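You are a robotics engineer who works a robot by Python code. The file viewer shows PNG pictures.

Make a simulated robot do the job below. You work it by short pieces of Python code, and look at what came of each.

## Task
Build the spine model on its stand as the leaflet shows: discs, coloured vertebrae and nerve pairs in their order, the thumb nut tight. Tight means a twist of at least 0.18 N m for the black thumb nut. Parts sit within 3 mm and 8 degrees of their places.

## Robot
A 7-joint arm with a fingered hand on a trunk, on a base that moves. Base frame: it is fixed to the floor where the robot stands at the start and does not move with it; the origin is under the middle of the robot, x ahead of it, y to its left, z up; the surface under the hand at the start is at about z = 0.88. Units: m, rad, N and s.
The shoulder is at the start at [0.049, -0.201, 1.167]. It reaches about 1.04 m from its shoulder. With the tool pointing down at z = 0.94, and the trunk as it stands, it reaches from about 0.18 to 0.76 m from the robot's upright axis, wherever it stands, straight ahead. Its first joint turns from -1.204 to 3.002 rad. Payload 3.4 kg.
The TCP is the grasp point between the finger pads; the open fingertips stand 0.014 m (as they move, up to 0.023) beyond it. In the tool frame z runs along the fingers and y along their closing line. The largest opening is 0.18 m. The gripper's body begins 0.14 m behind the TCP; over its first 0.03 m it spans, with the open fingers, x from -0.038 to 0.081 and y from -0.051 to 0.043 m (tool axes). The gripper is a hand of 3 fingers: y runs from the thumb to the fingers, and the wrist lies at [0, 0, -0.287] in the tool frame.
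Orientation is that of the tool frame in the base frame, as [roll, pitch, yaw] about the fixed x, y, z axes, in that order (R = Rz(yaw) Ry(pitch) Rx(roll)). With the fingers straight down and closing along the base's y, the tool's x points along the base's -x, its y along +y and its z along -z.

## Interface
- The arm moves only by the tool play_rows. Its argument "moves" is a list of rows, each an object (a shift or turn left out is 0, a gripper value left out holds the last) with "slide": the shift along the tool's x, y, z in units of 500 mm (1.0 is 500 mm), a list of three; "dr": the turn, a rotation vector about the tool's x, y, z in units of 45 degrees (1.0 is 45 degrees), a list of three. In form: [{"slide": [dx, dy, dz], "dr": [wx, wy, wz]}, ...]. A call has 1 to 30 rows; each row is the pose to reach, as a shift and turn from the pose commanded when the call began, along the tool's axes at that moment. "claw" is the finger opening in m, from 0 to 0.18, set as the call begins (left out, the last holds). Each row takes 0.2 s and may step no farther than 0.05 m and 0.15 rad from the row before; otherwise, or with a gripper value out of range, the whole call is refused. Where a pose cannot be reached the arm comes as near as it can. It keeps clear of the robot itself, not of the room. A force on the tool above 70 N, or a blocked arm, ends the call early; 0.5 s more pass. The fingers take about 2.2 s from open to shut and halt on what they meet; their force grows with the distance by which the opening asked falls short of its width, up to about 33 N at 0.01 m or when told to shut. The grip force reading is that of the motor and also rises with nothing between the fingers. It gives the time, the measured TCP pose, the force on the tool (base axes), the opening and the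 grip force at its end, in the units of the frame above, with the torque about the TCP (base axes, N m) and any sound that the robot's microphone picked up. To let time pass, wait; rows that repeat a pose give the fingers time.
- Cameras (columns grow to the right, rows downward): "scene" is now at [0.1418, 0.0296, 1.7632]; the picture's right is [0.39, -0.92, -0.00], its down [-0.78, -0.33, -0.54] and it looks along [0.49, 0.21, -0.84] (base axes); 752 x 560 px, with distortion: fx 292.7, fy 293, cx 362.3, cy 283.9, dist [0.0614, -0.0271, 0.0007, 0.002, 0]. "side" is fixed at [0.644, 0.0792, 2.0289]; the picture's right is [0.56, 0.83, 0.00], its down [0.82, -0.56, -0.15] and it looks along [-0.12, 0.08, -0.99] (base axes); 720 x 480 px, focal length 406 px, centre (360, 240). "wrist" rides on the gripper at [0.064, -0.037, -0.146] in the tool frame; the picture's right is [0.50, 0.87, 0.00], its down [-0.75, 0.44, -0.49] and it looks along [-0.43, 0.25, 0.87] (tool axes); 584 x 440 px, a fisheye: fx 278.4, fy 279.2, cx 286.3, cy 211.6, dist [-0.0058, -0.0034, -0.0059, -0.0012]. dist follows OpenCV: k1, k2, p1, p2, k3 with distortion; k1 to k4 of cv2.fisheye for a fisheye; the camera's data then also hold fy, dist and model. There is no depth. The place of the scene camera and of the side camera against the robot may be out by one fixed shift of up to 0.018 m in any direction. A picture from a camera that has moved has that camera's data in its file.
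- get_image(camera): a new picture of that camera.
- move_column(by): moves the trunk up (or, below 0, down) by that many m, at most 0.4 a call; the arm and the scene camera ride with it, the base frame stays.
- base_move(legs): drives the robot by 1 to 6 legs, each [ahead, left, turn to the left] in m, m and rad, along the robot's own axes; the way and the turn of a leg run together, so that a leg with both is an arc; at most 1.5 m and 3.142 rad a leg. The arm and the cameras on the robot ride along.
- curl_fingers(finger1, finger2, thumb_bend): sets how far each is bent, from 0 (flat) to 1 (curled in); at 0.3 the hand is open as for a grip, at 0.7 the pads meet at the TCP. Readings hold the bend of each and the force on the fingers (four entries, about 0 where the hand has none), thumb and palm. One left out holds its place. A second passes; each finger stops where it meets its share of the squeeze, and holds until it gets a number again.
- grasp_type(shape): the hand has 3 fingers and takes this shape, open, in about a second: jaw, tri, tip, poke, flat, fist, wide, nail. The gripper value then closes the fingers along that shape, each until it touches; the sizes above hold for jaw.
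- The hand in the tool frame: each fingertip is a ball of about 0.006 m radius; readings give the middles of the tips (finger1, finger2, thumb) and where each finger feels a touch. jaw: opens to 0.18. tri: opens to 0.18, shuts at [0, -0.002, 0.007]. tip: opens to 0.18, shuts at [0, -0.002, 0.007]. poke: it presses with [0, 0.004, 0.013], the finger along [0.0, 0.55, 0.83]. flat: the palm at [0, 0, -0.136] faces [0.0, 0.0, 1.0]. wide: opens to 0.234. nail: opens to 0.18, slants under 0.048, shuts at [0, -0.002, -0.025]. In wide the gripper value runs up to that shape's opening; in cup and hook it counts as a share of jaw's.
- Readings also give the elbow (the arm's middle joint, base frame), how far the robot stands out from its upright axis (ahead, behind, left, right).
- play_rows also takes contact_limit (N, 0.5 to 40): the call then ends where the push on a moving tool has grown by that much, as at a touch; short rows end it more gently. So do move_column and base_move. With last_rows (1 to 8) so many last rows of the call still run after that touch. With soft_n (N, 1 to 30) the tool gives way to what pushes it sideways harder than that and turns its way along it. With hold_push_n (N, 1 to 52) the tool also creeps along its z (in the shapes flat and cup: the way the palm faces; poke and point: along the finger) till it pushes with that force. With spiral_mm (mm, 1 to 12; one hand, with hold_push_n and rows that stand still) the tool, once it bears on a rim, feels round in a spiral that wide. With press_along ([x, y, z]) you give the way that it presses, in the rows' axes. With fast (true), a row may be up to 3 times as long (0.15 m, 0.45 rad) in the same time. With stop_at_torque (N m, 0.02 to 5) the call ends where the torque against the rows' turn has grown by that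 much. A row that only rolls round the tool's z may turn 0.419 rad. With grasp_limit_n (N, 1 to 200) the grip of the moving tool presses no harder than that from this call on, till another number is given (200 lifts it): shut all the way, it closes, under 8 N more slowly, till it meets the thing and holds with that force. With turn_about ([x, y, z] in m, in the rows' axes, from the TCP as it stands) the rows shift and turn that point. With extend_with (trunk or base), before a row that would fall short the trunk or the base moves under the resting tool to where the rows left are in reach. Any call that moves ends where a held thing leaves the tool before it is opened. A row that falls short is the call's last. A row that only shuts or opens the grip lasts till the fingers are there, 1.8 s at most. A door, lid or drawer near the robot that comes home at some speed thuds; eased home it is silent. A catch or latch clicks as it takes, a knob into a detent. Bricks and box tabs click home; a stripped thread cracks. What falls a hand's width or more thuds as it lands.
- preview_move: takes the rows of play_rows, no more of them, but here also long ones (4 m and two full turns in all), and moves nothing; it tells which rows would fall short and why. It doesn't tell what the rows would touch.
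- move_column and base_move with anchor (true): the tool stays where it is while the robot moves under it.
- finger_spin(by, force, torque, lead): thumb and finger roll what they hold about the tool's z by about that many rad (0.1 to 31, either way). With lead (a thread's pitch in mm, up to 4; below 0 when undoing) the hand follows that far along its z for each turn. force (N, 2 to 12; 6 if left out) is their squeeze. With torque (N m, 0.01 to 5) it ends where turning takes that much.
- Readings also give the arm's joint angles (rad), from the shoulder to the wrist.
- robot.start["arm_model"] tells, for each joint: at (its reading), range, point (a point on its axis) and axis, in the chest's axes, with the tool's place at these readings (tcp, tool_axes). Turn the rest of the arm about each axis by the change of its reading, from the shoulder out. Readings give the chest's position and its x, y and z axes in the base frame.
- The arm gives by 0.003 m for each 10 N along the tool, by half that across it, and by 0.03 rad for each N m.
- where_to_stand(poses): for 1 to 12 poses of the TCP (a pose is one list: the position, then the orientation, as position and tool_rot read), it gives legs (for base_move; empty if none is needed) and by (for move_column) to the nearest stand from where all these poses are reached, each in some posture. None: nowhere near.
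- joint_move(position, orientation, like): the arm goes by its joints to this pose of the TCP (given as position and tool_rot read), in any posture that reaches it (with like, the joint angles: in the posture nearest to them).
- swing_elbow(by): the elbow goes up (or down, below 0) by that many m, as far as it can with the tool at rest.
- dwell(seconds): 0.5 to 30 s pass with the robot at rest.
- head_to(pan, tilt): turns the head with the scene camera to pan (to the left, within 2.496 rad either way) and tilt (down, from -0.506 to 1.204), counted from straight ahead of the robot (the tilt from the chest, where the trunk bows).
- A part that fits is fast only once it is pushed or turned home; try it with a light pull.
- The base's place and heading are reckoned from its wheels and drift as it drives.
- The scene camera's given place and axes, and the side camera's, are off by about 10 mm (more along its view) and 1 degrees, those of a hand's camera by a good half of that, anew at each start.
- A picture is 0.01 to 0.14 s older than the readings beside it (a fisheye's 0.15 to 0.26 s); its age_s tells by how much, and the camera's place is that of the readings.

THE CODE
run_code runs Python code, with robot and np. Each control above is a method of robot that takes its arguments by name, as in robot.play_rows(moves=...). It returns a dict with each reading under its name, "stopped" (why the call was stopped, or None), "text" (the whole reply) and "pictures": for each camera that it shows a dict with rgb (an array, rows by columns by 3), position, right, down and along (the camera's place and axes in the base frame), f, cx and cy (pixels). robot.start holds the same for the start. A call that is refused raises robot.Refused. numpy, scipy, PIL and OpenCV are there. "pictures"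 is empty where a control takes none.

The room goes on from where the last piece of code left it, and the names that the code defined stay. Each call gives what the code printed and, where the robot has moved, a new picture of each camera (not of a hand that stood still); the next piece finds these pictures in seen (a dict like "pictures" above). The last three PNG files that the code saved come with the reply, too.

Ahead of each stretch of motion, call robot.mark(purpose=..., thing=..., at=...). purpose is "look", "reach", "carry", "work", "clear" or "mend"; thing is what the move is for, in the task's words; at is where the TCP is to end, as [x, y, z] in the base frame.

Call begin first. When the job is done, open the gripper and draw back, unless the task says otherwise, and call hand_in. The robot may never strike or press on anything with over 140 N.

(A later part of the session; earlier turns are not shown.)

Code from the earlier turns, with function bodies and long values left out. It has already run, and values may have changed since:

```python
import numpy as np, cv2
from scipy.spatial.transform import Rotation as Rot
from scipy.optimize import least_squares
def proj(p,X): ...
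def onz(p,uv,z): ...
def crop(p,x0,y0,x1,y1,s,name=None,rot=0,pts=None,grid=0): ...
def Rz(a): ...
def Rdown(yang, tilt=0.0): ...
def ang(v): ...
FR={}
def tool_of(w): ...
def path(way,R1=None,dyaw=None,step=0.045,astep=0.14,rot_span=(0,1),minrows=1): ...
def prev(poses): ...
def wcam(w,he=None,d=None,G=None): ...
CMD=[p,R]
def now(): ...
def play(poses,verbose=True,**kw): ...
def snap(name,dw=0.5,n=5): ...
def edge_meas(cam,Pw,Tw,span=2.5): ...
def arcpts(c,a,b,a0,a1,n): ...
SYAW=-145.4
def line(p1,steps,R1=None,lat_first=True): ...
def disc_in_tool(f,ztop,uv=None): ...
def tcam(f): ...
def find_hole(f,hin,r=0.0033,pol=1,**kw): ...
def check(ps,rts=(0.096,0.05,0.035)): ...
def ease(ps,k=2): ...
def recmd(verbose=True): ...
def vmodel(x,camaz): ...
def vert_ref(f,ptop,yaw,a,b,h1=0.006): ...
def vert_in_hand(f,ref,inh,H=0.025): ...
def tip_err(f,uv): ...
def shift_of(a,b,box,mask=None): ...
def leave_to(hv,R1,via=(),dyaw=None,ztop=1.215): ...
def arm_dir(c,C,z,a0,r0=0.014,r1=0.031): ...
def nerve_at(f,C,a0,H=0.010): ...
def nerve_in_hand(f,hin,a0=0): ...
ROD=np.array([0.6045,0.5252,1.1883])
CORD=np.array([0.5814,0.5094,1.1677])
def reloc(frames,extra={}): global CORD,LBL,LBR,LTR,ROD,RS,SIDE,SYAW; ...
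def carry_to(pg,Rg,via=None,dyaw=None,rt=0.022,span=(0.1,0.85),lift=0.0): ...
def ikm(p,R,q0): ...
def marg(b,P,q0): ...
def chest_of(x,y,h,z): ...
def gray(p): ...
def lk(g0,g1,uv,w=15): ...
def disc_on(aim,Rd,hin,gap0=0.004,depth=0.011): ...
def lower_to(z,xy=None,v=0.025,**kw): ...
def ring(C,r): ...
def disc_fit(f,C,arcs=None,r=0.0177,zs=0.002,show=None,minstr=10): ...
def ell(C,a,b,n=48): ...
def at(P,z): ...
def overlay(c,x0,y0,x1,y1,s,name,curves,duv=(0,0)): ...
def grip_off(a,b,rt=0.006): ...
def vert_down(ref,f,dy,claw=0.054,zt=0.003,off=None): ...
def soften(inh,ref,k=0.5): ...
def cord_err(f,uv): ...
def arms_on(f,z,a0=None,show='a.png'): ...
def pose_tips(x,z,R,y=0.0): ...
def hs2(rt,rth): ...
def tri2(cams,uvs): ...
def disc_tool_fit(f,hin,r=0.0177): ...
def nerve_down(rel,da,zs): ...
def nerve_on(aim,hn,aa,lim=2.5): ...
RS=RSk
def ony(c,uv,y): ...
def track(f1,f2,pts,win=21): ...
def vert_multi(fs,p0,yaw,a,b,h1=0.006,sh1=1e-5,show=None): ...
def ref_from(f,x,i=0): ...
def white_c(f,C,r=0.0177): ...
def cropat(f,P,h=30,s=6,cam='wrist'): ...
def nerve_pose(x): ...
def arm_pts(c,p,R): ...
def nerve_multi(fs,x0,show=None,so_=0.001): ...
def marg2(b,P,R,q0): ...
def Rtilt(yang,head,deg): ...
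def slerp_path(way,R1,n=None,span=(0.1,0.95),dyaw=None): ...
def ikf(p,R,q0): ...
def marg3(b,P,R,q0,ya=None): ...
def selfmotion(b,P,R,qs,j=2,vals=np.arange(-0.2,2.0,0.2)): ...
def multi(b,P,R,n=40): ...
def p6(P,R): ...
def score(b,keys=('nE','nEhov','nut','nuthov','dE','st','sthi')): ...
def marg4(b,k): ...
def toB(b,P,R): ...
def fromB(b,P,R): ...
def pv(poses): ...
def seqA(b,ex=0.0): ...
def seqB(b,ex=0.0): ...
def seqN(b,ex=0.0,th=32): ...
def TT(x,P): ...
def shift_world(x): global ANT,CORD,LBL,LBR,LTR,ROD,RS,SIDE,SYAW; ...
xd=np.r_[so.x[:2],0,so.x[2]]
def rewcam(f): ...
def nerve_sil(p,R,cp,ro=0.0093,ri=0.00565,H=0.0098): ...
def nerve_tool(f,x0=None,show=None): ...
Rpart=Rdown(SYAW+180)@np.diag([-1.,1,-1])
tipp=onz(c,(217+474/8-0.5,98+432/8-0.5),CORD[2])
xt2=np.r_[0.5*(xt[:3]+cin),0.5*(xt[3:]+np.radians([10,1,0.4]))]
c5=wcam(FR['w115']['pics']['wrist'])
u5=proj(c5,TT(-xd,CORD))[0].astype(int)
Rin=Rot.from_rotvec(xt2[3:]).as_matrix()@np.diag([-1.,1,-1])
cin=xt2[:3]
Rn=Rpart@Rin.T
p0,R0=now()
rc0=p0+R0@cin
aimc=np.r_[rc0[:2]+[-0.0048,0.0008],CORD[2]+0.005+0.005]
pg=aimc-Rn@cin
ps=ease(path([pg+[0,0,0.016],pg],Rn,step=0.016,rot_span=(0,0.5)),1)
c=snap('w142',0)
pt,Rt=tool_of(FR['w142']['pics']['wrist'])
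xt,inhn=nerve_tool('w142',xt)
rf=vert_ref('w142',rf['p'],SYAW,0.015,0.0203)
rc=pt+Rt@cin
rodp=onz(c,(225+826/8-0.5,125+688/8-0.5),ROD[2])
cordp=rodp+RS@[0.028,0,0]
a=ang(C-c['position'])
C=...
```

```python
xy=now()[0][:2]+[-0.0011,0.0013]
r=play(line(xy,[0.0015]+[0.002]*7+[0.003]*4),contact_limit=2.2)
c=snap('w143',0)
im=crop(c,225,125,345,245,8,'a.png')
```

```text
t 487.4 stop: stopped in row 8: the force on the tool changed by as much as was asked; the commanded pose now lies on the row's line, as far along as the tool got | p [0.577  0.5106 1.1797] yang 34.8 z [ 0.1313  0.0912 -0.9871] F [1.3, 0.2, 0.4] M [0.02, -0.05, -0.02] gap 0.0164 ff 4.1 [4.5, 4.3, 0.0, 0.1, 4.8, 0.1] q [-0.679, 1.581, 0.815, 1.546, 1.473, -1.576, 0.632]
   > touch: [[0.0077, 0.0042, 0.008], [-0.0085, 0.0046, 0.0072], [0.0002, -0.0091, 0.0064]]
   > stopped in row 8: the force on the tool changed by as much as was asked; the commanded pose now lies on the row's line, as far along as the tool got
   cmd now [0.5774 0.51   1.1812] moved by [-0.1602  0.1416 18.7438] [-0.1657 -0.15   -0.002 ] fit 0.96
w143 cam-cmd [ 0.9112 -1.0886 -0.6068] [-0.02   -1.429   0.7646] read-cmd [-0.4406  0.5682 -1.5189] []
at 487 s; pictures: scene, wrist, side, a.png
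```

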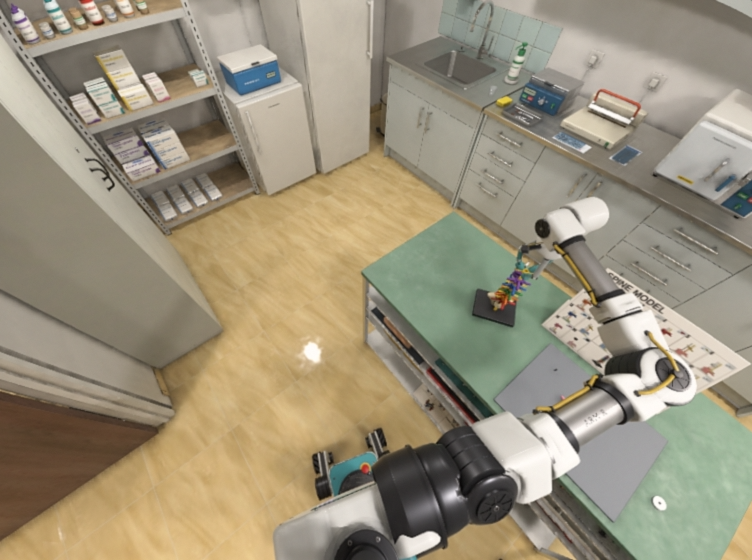

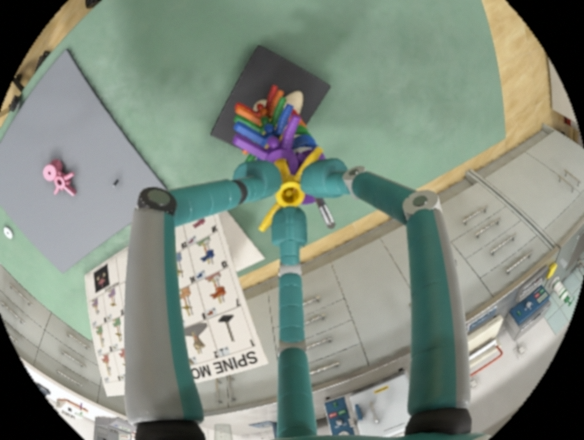

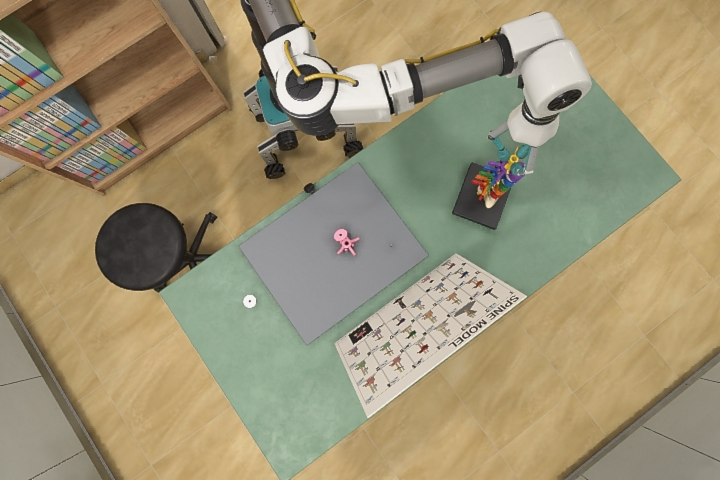

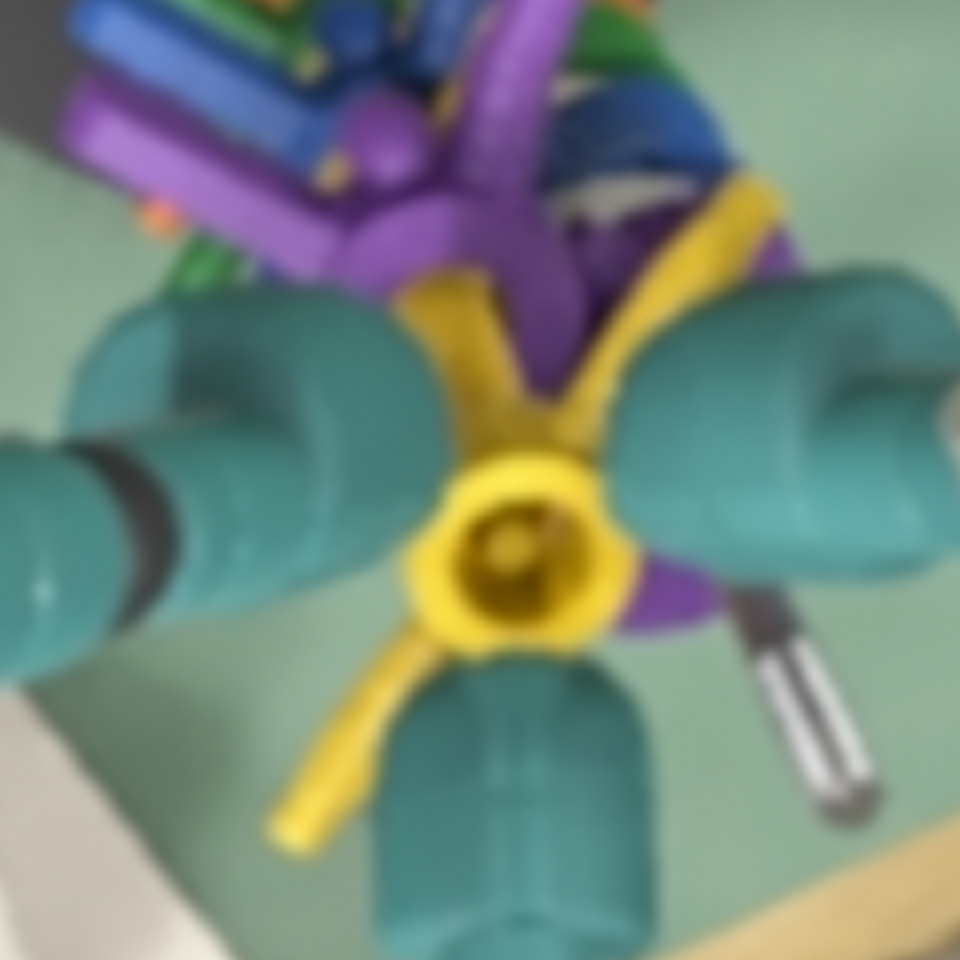

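```python
xt3,inhn=nerve_tool('w143',xt)
pt,Rt=tool_of(FR['w143']['pics']['wrist'])
print('ring shift in world',Rt@(xt3[:3]-xt[:3])*1e3,'axis in world',Rt@inhn[1][:,2],'arms',ang(Rt@inhn[1][:,0]))
print(np.array(FR['w143']['r']['fingertips'])*1e3-np.array(FR['w142']['r']['fingertips'])*1e3)
```

```text
w143 centre [-1.0802 -0.58   14.1077] rot [ 9.2518 -1.4255  3.7313] sd [1.0589 1.3738 0.6173] axis [ 0.0195  0.1615 -0.9867] cost 12
ring shift in world [ 1.2567 -0.42   -0.4387] axis in world [-0.0103  0.0187  0.9998] arms -59.057357619139786
[[-0.8  0.9  0.7]
 [-2.  -0.4  1.3]
 [ 0.   0.7 -2.2]]
at 487 s; pictures: none, as the robot has not moved
```

```python
p0,R0=now(); R1=Rz(np.radians(1.5))@R0; xy=p0[:2]+[0.0011,-0.0004]+(R0@cin-R1@cin)[:2]
r=play(line(xy,[0.001,0.002,0.002]+[0.003]*7,R1),contact_limit=3)
c=snap('w144',0); xt4,inhn=nerve_tool('w144',xt3); pt,Rt=tool_of(FR['w144']['pics']['wrist'])
print('ring shift in world',Rt@(xt4[:3]-xt[:3])*1e3,'axis in world',Rt@inhn[1][:,2],'arms',ang(Rt@inhn[1][:,0]))
im=crop(c,225,125,345,245,8,'a.png')
```

```text
t 489.9 stop: None | p [0.5789 0.5096 1.1544] yang 36.3 z [ 0.128   0.0942 -0.9873] F [1.2, -0.9, 0.9] M [0.01, 0.0, 0.0] gap 0.0144 ff 4.4 [4.9, 3.5, 0.1, 0.0, 4.6, 0.0] q [-0.698, 1.567, 0.78, 1.548, 1.47, -1.52, 0.606]
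   > touch: [[0.008, 0.0043, 0.0082], [-0.0094, 0.0042, 0.0067], [-0.0004, -0.0103, 0.0079]]
w144 cam-cmd [-0.3924 -1.5181 -0.9117] [-0.3933 -0.1387  2.5554] read-cmd [ 0.3437 -0.0207 -0.8189] []
w144 centre [ 0.9515 -1.7365 10.9144] rot [7.0244 3.1514 0.2855] sd [0.9477 1.2358 0.4522] axis [-0.0551  0.1221 -0.991 ] cost 17
ring shift in world [-1.2658  0.2774  2.5274] axis in world [ 0.0029 -0.0648  0.9979] arms -53.60331894579353
at 490 s; pictures: scene, wrist, side, a.png
```

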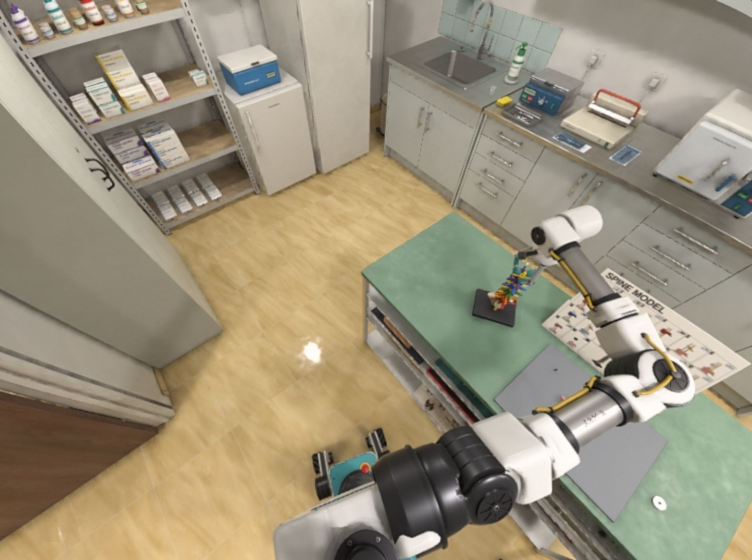

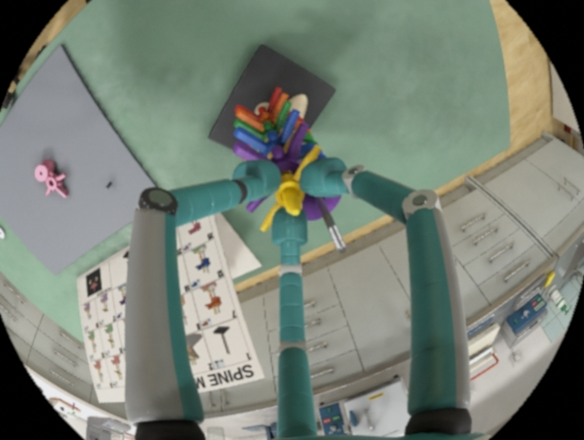

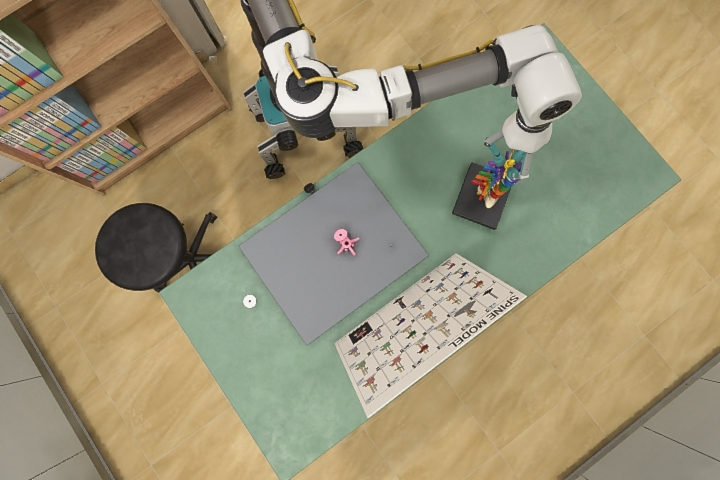

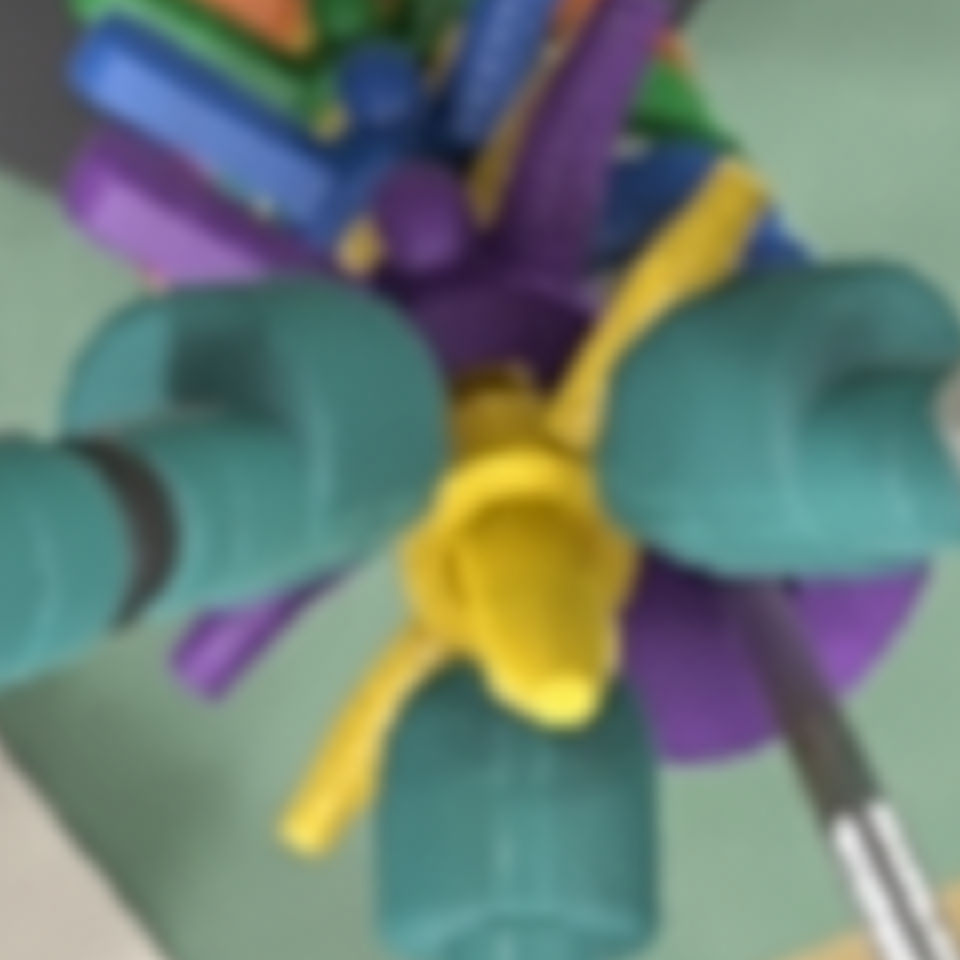

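```python
p0,R0=now(); R1=Rz(np.radians(-1.0))@R0; xy=p0[:2]+[0.0003,-0.0003]+(R0@cin-R1@cin)[:2]
r=play(line(xy,[0.002,0.003]+[0.0014]*8,R1),contact_limit=2.5)
c=snap('w145',0); xt5,inhn=nerve_tool('w145',xt4); pt,Rt=tool_of(FR['w145']['pics']['wrist'])
print('ring z',(np.array(r['position'])+Rt@xt5[:3])[2],'axis in world',Rt@inhn[1][:,2],'arms',ang(Rt@inhn[1][:,0]))
im=crop(c,225,125,345,245,8,'a.png')
```

```text
t 492.2 stop: stopped in row 9: the force on the tool changed by as much as was asked; the commanded pose now lies on the row's line, as far along as the tool got | p [0.5782 0.5092 1.1439] yang 35.3 z [ 0.1273  0.0901 -0.9878] F [-1.0, -0.4, 1.8] M [-0.03, -0.01, 0.0] gap 0.0144 ff 4.9 [5.2, 3.6, 0.0, 0.0, 4.9, 0.1] q [-0.707, 1.569, 0.759, 1.546, 1.47, -1.492, 0.625]
   > touch: [[0.0081, 0.0038, 0.0078], [-0.0088, 0.0038, 0.0069], [-0.0002, -0.0097, 0.0086]]
   > stopped in row 9: the force on the tool changed by as much as was asked; the commanded pose now lies on the row's line, as far along as the tool got
   cmd now [0.5787 0.5093 1.1444] moved by [-0.1625 -0.0749  5.3875] [ 0.1769  0.0719 -0.0466] fit 0.95
w145 cam-cmd [ 1.18   -1.2871 -0.8582] [-0.1073  0.3836  1.5048] read-cmd [-0.4833 -0.0531 -0.5064] []
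w145 centre [ 1.0747 -2.0565 10.6128] rot [6.5613 1.9978 0.3409] sd [0.9944 1.2479 0.5843] axis [-0.0351  0.1141 -0.9928] cost 19
ring z 1.1330950003896945 axis in world [-0.016  -0.0536  0.9984] arms -54.82577598599756
at 492 s; pictures: scene, wrist, side, a.png
```

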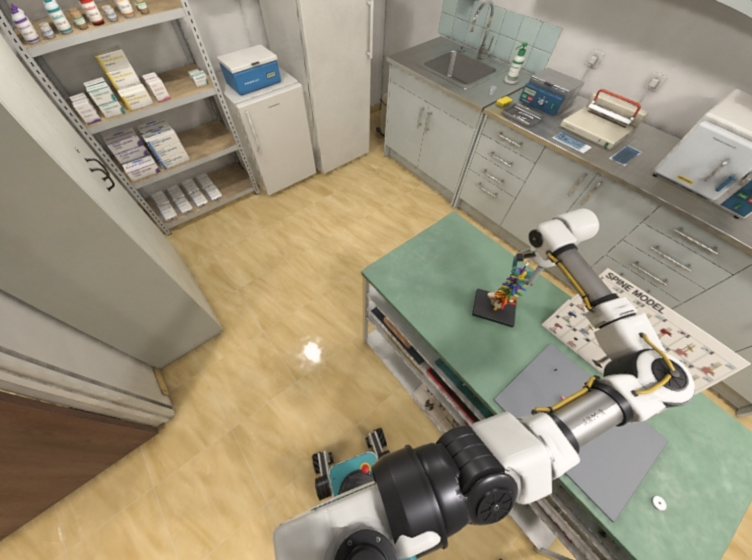

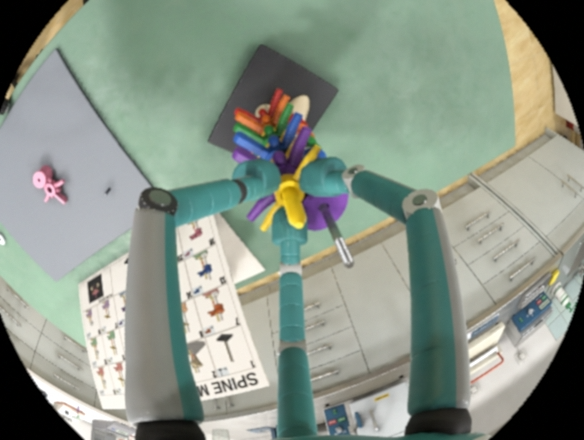

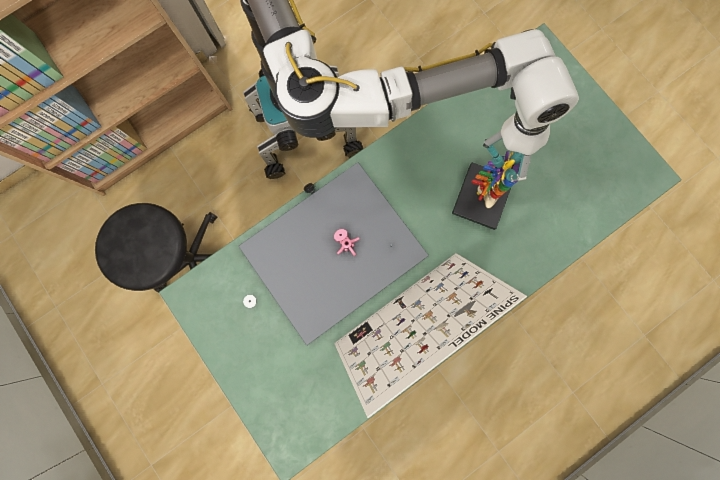

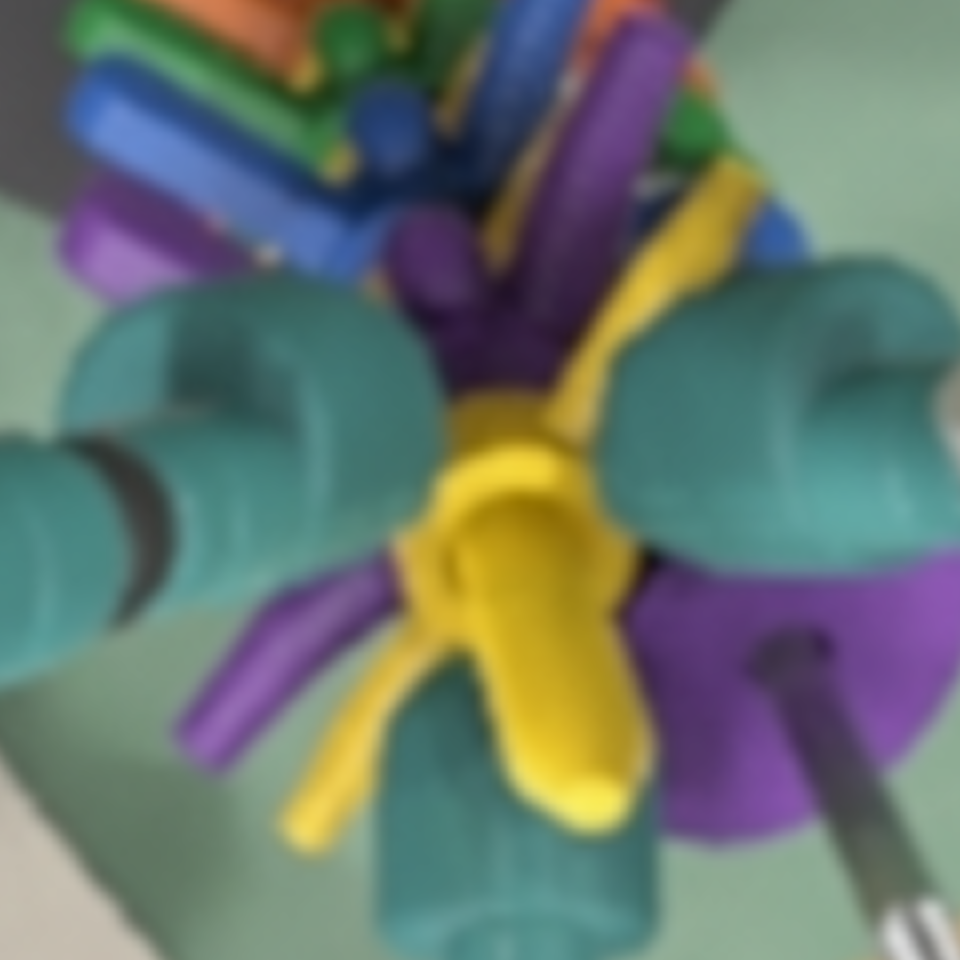

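```python
robot.mark(purpose='clear',thing='nerve pair',at=[float(v) for v in now()[0]+[0,0,0.003]])
r=play([(now()[0]+[0,0,0.0005],now()[1])]*2,claw=0.021)
r=play([(now()[0]+[0,0,0.002],now()[1])],claw=0.046)
c=snap('w146',0); pt,Rt=tool_of(FR['w146']['pics']['wrist'])
rodp=onz(c,proj(c,ROD)[0],ROD[2])
rf=vert_ref('w146',np.r_[ROD[:2]+[-0.003,0.0014],1.1326],SYAW,0.015,0.0203)
CORD0=CORD.copy(); CORD=np.r_[(rf['p']+RS@[0.028,0,0])[:2],CORD0[2]]; print(CORD,CORD0)
print(arms_on('w146',1.1316))
```

```text
t 493.2 stop: None | p [0.5782 0.5093 1.1438] yang 35.3 z [ 0.1289  0.0913 -0.9875] F [0.2, -0.2, -0.8] M [-0.02, -0.04, 0.01] gap 0.0206 ff 0.1 [0.1, 0.0, 0.1, 0.1, 0.1, 0.0] q [-0.707, 1.569, 0.759, 1.546, 1.47, -1.492, 0.625]
t 494.0 stop: None | p [0.5804 0.509  1.1458] yang 35.3 z [ 0.1289  0.0913 -0.9875] F [0.0, -0.2, 0.9] M [0.01, 0.02, 0.0] gap 0.0458 ff 0.0 [0.1, 0.1, 0.0, 0.0, 0.0, 0.0] q [-0.703, 1.571, 0.761, 1.546, 1.47, -1.497, 0.623]
w146 cam-cmd [ 1.8212 -2.4692 -0.5846] [-1.3754 -1.3645  1.4305] read-cmd [ 1.7167 -0.2531 -1.1064] []
ref [0.6038 0.5236 1.1326] yaw -144.7 a b ro h1 [15.0597 20.1463 11.4691 10.6115] res 0.09 64
[0.5805 0.5081 1.1673] [0.5835 0.5076 1.1673]
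arms -54.5 (want -56.4) off -0.53 n 10/8
-54.524388574928516
at 494 s; pictures: scene, wrist, side, a.png
```

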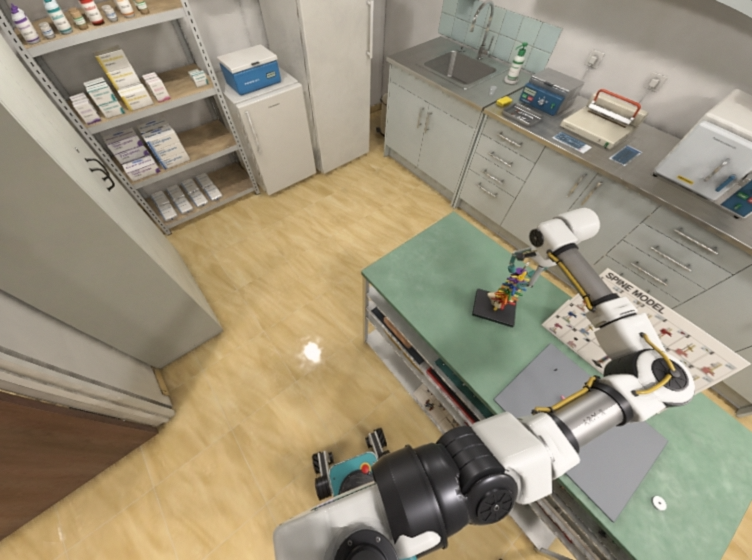

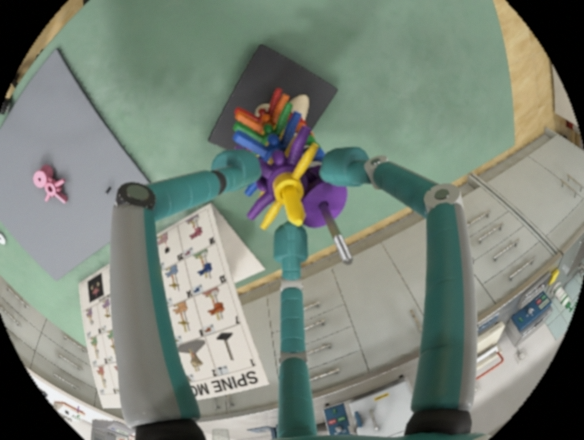

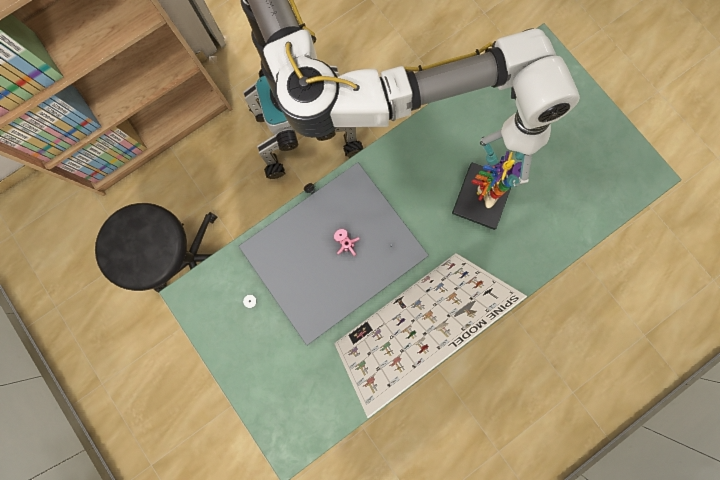

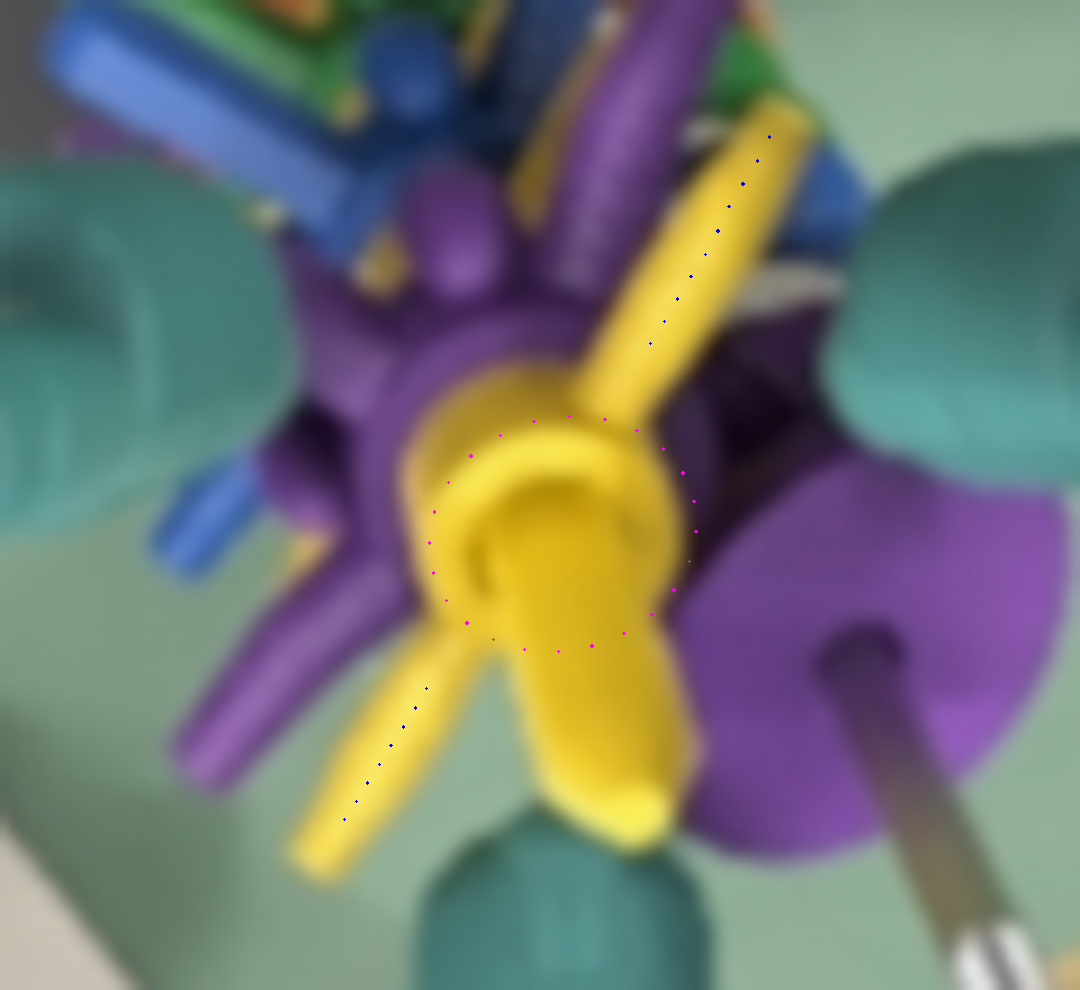

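```python
ROD=np.array([0.6035,0.5242,ROD[2]]); CORD=np.r_[(ROD+RS@[0.028,0,0])[:2],CORD0[2]]
dEp=TT(xd,[0.4778,-0.192,0.8885]); hv=np.array([dEp[0]-0.001,dEp[1],0.929]); R1=Rdown(SYAW+120)
ps=leave_to(hv,R1,[[0.51,0.05,1.05]])
t=prev(ps+[(hv-[0,0,0.036],R1)]); print(len(ps),t.split('\n')[0]); check(ps,(0.029,)); assert 'every row' in t
robot.mark(purpose='reach',thing='disc',at=[float(hv[0]),float(hv[1]),0.8965])
r=play(ps)
c=snap('w147'); Ch,rel=disc_in_tool('w147',0.8885,proj(c,dEp)[0])
u0=proj(c,Ch)[0].astype(int); overlay(c,u0[0]-70,u0[1]-60,u0[0]+70,u0[1]+60,6,'a.png',[(ell(Ch,0.0033,0.0033,16),'red'),(ell(Ch,0.0177,0.0177,32),'blue')])
```

```text
23 every row is in reach
 r 0.029 stand 0.016 leaf 0.1931
t 499.0 stop: None | p [ 0.4694 -0.195   0.9278] yang -26.5 z [-0.0037 -0.0015 -1.    ] F [1.0, -0.4, -0.4] M [0.01, 0.0, 0.03] gap 0.0459 ff 0.1 [0.0, 0.0, 0.0, 0.1, 0.0, 0.0] q [-0.939, 0.681, 1.499, 0.974, 0.981, -1.567, 0.257]
w147 cam-cmd [-0.4129 -4.6951  0.6827] [-3.9509  2.527  -2.0456] read-cmd [-0.3531 -3.275  -0.7   ] ['mean force: [0.24, -0.3, -0.11]']
hole [ 0.475  -0.1929  0.8885] r 3.28 rel [  5.6014   3.5417 -41.1827] tool [ 5.8605  3.4541 41.1541]
at 500 s; pictures: scene, wrist, side, a.png
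```

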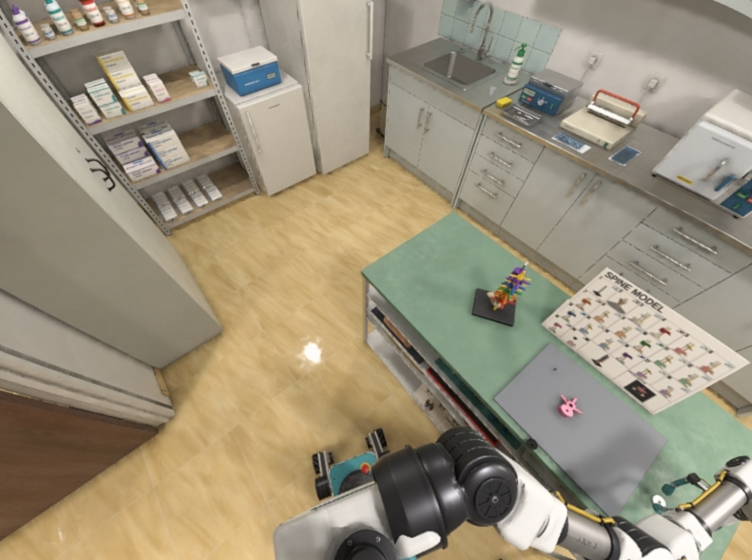

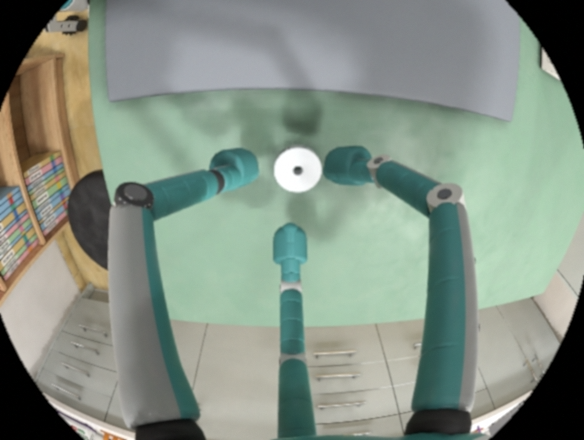

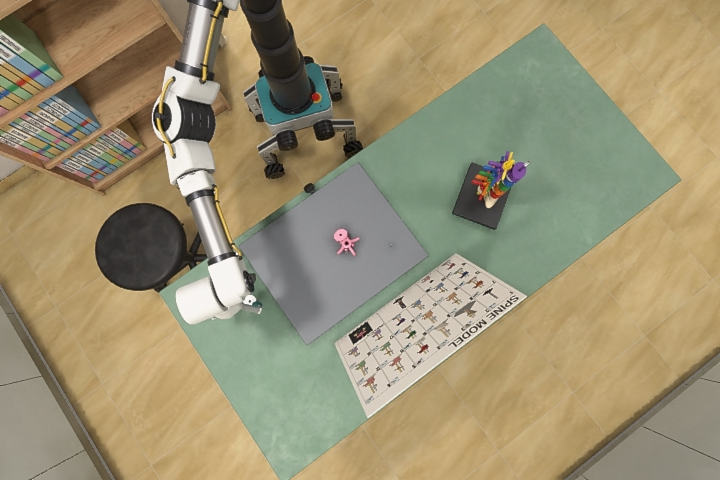

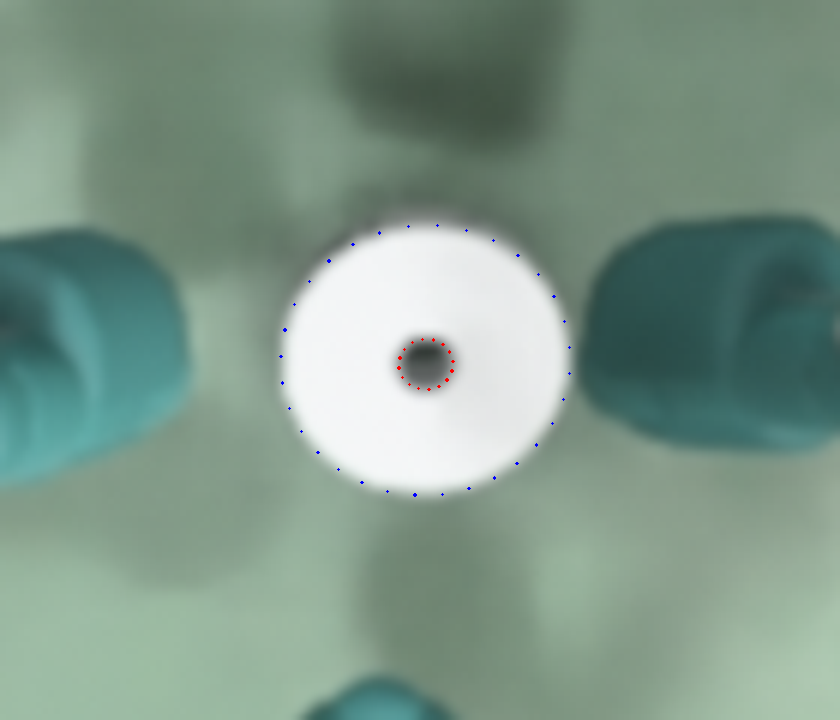

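```python
g=now()[0]+np.r_[rel[0]*0.95,rel[1]*0.75,0]; D=now()[0][2]-0.8970
r=play(line(g,list(D*np.array([0.2,0.33,0.3,0.17]))),claw=0.050)
c=snap('w148',0); Ch,rel2=disc_in_tool('w148',0.8885)
if np.linalg.norm(rel2[:2])<0.002:
    r=play([(now()[0]+np.r_[rel2[:2]*0.5,0],now()[1])]*5,hold_push_n=4)
    r=play([now()]*3,claw=0,grasp_limit_n=5,hold_push_n=4)
    ff=r['finger forces']
    if min(ff[0],ff[1],ff[4])<2: r=play([now()]*3,hold_push_n=4)
    c=snap('w149',0); hin=find_hole('w149',[0,0,0.0069])
```

```text
t 500.9 stop: None | p [ 0.4762 -0.1937  0.8964] yang -26.5 z [-0.0019 -0.0024 -1.    ] F [-0.2, 0.1, 0.4] M [0.03, 0.01, 0.0] gap 0.0494 ff 0.0 [0.0, 0.1, 0.0, 0.0, 0.0, 0.0] q [-0.892, 0.712, 1.442, 0.871, 0.97, -1.494, 0.225]
w148 cam-cmd [-0.3323 -5.6444  0.3851] [-3.9132  1.3331 -1.6797] read-cmd [ 1.0255 -4.6313 -0.6   ] []
hole [ 0.4746 -0.1943  0.8885] r 3.31 rel [-0.2864  0.4006 -8.8851] tool [ 0.2673 -0.4398  8.8838]
t 502.0 stop: None | p [ 0.4747 -0.1928  0.8937] yang -26.4 z [-0.0023 -0.0011 -1.    ] F [0.0, 0.3, 4.3] M [-0.03, -0.07, -0.02] gap 0.0499 ff 0.0 [3.1, 1.5, 0.0, 0.0, 0.0, 0.1] q [-0.887, 0.716, 1.436, 0.859, 0.97, -1.485, 0.218]
   > mean force: [-0.16, -0.33, 2.9]
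   > touch: [[0.0266, 0.0155, 0.0142], [-0.0278, 0.0153, 0.0151], -]
   cmd now [ 0.4752 -0.1889  0.8935] moved by [ 0.2144 -0.0296 -3.5484] [ 0.0495 -0.1349 -0.0287] fit 0.87
t 503.5 stop: None | p [ 0.4752 -0.1927  0.8934] yang -26.4 z [-0.0023 -0.0011 -1.    ] F [0.3, -0.4, 3.3] M [-0.02, -0.04, -0.01] gap 0.0306 ff 5.1 [5.6, 5.7, 0.0, 0.0, 4.3, 0.0] q [-0.887, 0.719, 1.435, 0.855, 0.97, -1.485, 0.218]
   > mean force: [0.43, -0.28, 3.62]
   > touch: [[0.0172, 0.011, 0.0086], [-0.0165, 0.0098, 0.0085], [0.0001, -0.0145, 0.0076]]
   cmd now [ 0.4753 -0.189   0.8933] moved by [ 0.0064 -0.1476 -0.1569] [-0.1359  0.0729  0.1663] fit 0.93
w149 cam-cmd [ 1.3702 -4.3223  1.6698] [-3.5696  1.6829 -0.1745] read-cmd [-0.0521 -3.6544  0.1053] ['mean force: [0.43, -0.28, 3.62]']
hole in tool [1.3742 2.2934 6.9   ] r 3.35 e 0.04
at 504 s; pictures: scene, wrist, side
```

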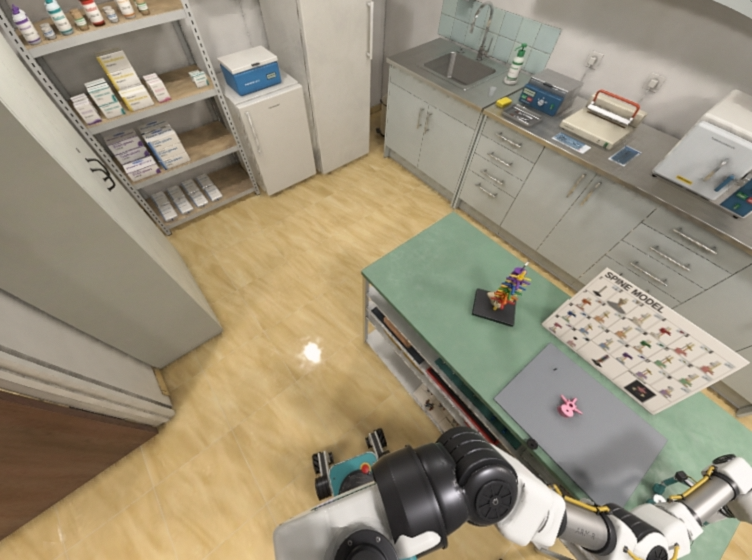

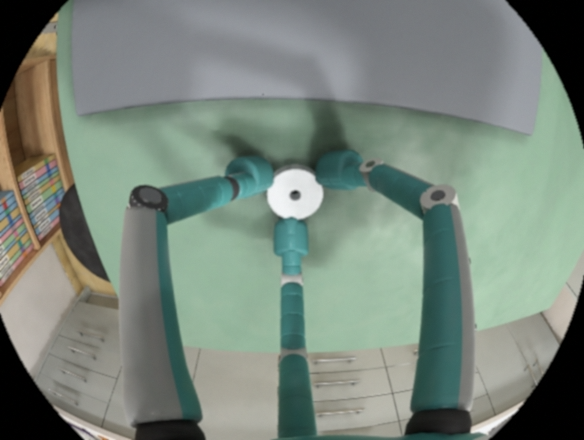

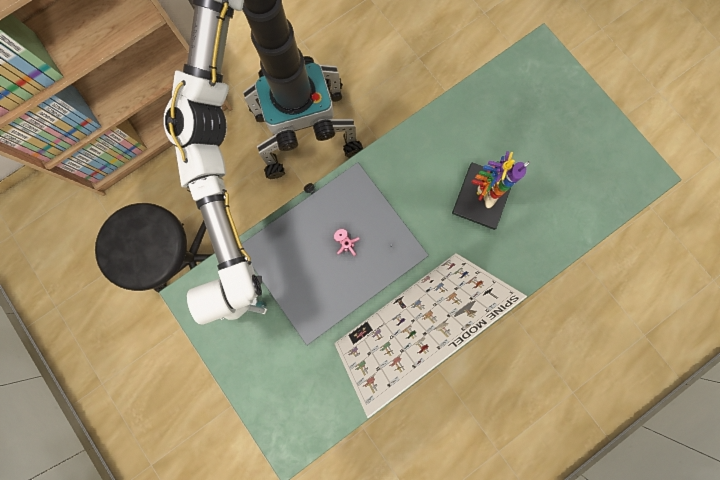

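```python
Rd=Rdown(SYAW+120); pg=ROD+[0,0,0.0205]-Rd@hin
p0=now()[0]
ps=[(p0+[0,0,0.006],now()[1]),(p0+[0,0,0.016],now()[1])]
keepc=now(); CMD[0]=ps[-1][0]
ps+=carry_to(pg+[0,-0.024,0],Rd,[p0+[0.002,0.004,0.05],[0.51,0.04,1.07],[0.585,0.37,1.21]])
CMD[0],CMD[1]=keepc
t=prev(ps); print(len(ps),t.split('\n')[0]); assert 'every row' in t
robot.mark(purpose='carry',thing='disc',at=[float(v) for v in (ROD[0],ROD[1],1.148)])
r=play(ps)
c=snap('w150'); hin=find_hole('w150',hin)
ut=proj(c,ROD)[0]; print(ut)
u0=ut.astype(int); overlay(c,u0[0]-60,u0[1]-50,u0[0]+60,u0[1]+60,8,'a.png',[([ROD],'red')])
```

```text
20 every row is in reach
 r 0.022 stand 0.018 leaf 0.2001
22 every row is in reach
t 508.3 stop: None | p [0.6007 0.4994 1.2145] yang -26.5 z [-0.0014  0.0007 -1.    ] F [0.1, 0.2, 0.2] M [0.01, 0.01, -0.01] gap 0.0298 ff 5.5 [4.7, 4.3, 0.1, 0.1, 3.8, 0.0] q [-0.855, 1.785, 0.932, 1.176, 1.67, -1.681, 1.504]
   > touch: [[0.0175, 0.0096, 0.0071], [-0.0149, 0.01, 0.007], [0.0002, -0.0141, 0.0071]]
w150 cam-cmd [ 1.0741 -2.5956 -0.0517] [-1.8613 -0.6064 -0.5669] read-cmd [ 0.0651 -0.8877 -0.7929] ['mean force: [0.22, -0.28, -0.35]']
hole in tool [1.7377 2.3822 6.9   ] r 3.36 e 0.05
[294.956  144.6971]
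at 509 s; pictures: scene, wrist, side, a.png
```

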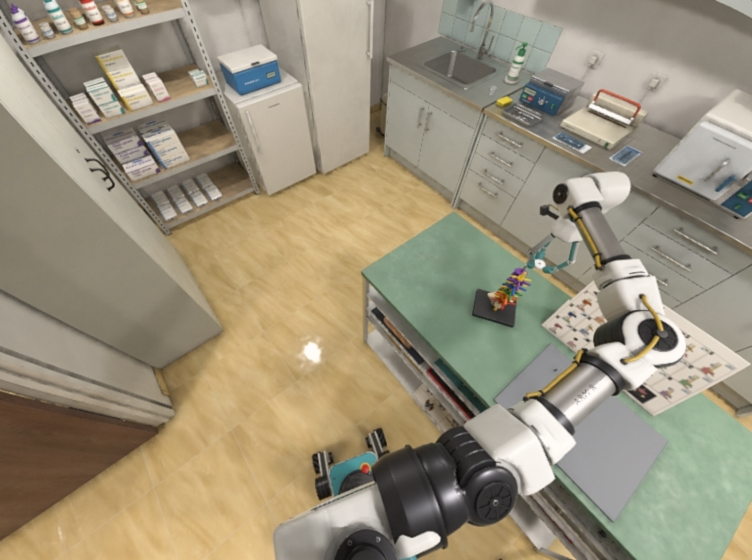

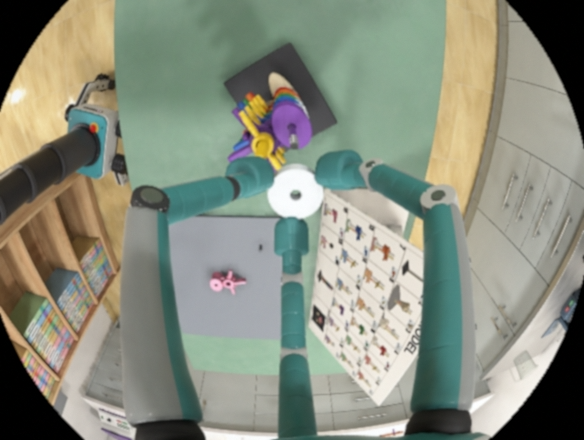

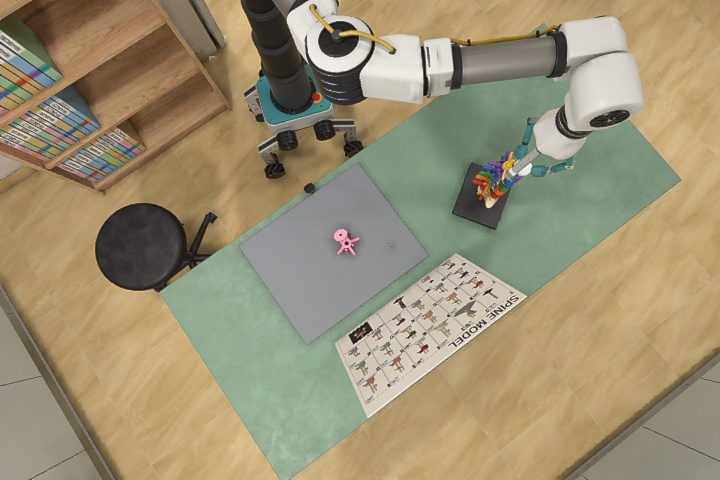

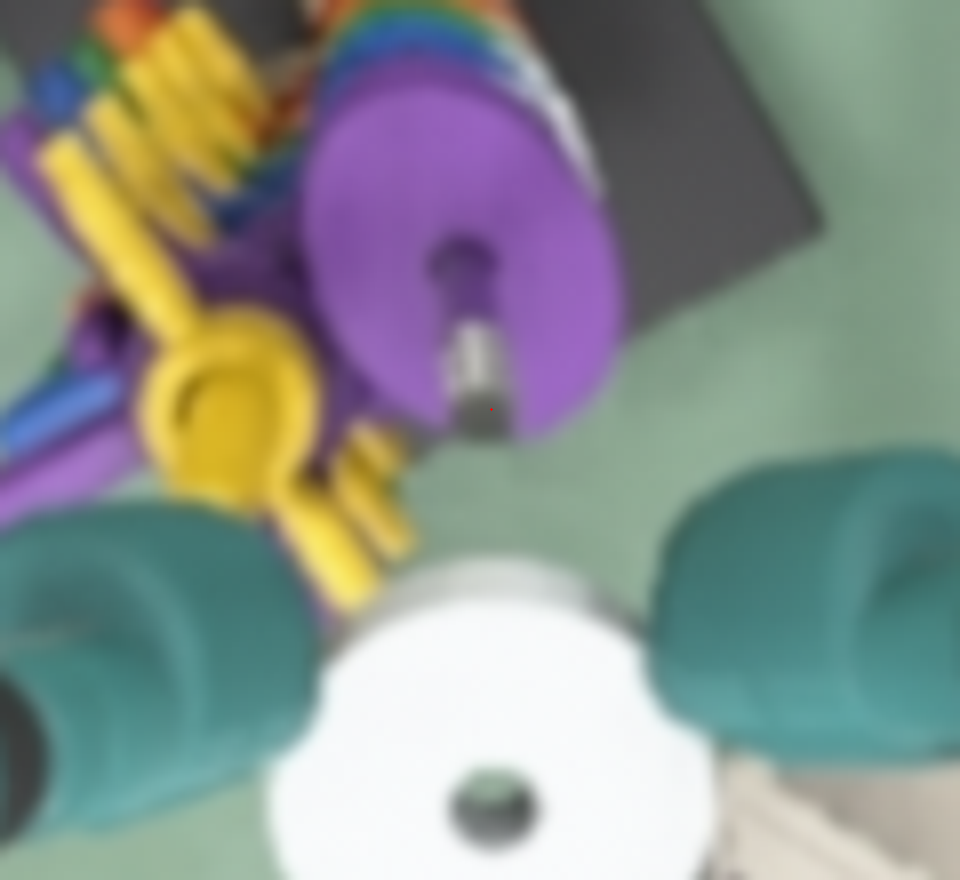

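```python
uvt=(u0[0]-60+481/8-0.5,u0[1]-50+414/8-0.5); e=tip_err('w150',uvt)
def body_c(f,C,a=0.0151,b=0.0203,arc=None):
    c=wcam(FR[f]['pics']['wrist']); pt,Rt=tool_of(FR[f]['pics']['wrist']); C=np.array(C,float)
    t=np.radians(np.arange(0,360,5)); P0_=np.c_[a*np.cos(t),b*np.sin(t),0*t]@RS.T; T0_=np.c_[-a*np.sin(t),b*np.cos(t),0*t]@RS.T; T0_/=np.linalg.norm(T0_,axis=1)[:,None]
    if arc is not None: k=arc(proj(c,C+P0_)); P0_,T0_=P0_[k],T0_[k]
    for k in range(5):
        u,nrm,off,stg=edge_meas(c,C+P0_,T0_,3 if k<2 else 1.6); tgp=u+nrm*off[:,None]; wt=np.clip(stg/20,0,1)*(stg>6)
        so=least_squares(lambda x:wt*((proj(c,C+P0_+[x[0],x[1],0])-tgp)*nrm).sum(1)/0.15,[0,0],loss='cauchy',x_scale=1e-3); C=C+[so.x[0],so.x[1],0]
    print(f,'body',C,'n',len(wt),'res %.2f'%np.median(np.abs(so.fun)*0.15)); return C,C-pt,proj(c,C+P0_)
Cb,relb,_=body_c('w150',onz(c,(u0[0]-60+463/8-0.5,u0[1]-50+263/8-0.5),1.1326))
tipoff=(onz(c,uvt,ROD[2])-Cb)[:2]; print('tip - body centre',tipoff*1e3)
aim=ROD+e; pg=np.array([aim[0],aim[1],ROD[2]+0.0075+0.005])-Rd@hin
p0,R0=now(); r=play(ease(path([[pg[0]+0.1*(p0[0]-pg[0]),pg[1]+0.1*(p0[1]-pg[1]),p0[2]-0.002],pg],Rd,step=0.016,rot_span=(0,0.6)),1))
c=snap('w151',0); hin=find_hole('w151',hin); pt,Rt=tool_of(FR['w151']['pics']['wrist'])
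Cb2,relb2,pts=body_c('w151',Cb,arc=lambda u:u[:,1]<165)
print('tip - hole',(relb2[:2]+tipoff-(Rt@hin)[:2])*1e3)
im=crop(c,235,110,350,240,8,'a.png',pts=pts)
```

```text
tip seen, in commanded coordinates, minus ROD [-1.9277  2.1665  0.    ]
w150 body [0.6026 0.524  1.1326] n 72 res 0.23
tip - body centre [ 0.0329 -0.2072]
t 510.0 stop: None | p [0.5989 0.5263 1.2064] yang -26.5 z [ 0.001   0.0006 -1.    ] F [-0.1, 1.0, 0.6] M [0.03, 0.03, -0.01] gap 0.0302 ff 4.6 [4.6, 4.6, 0.0, 0.1, 3.5, 0.0] q [-0.841, 1.869, 0.808, 1.127, 1.768, -1.6, 1.508]
   > touch: [[0.0164, 0.0117, 0.0051], [-0.015, 0.0107, 0.0078], [0.0004, -0.0142, 0.0065]]
w151 cam-cmd [ 0.7367 -1.5627 -0.7665] [-0.4028  0.7601 -0.6489] read-cmd [ 0.2339  0.432  -0.8929] []
hole in tool [1.4905 2.8409 6.9   ] r 3.37 e 0.10
w151 body [0.6022 0.5253 1.1326] n 41 res 0.19
tip - hole [-0.3376  0.6821]
at 510 s; pictures: scene, wrist, side, a.png
```

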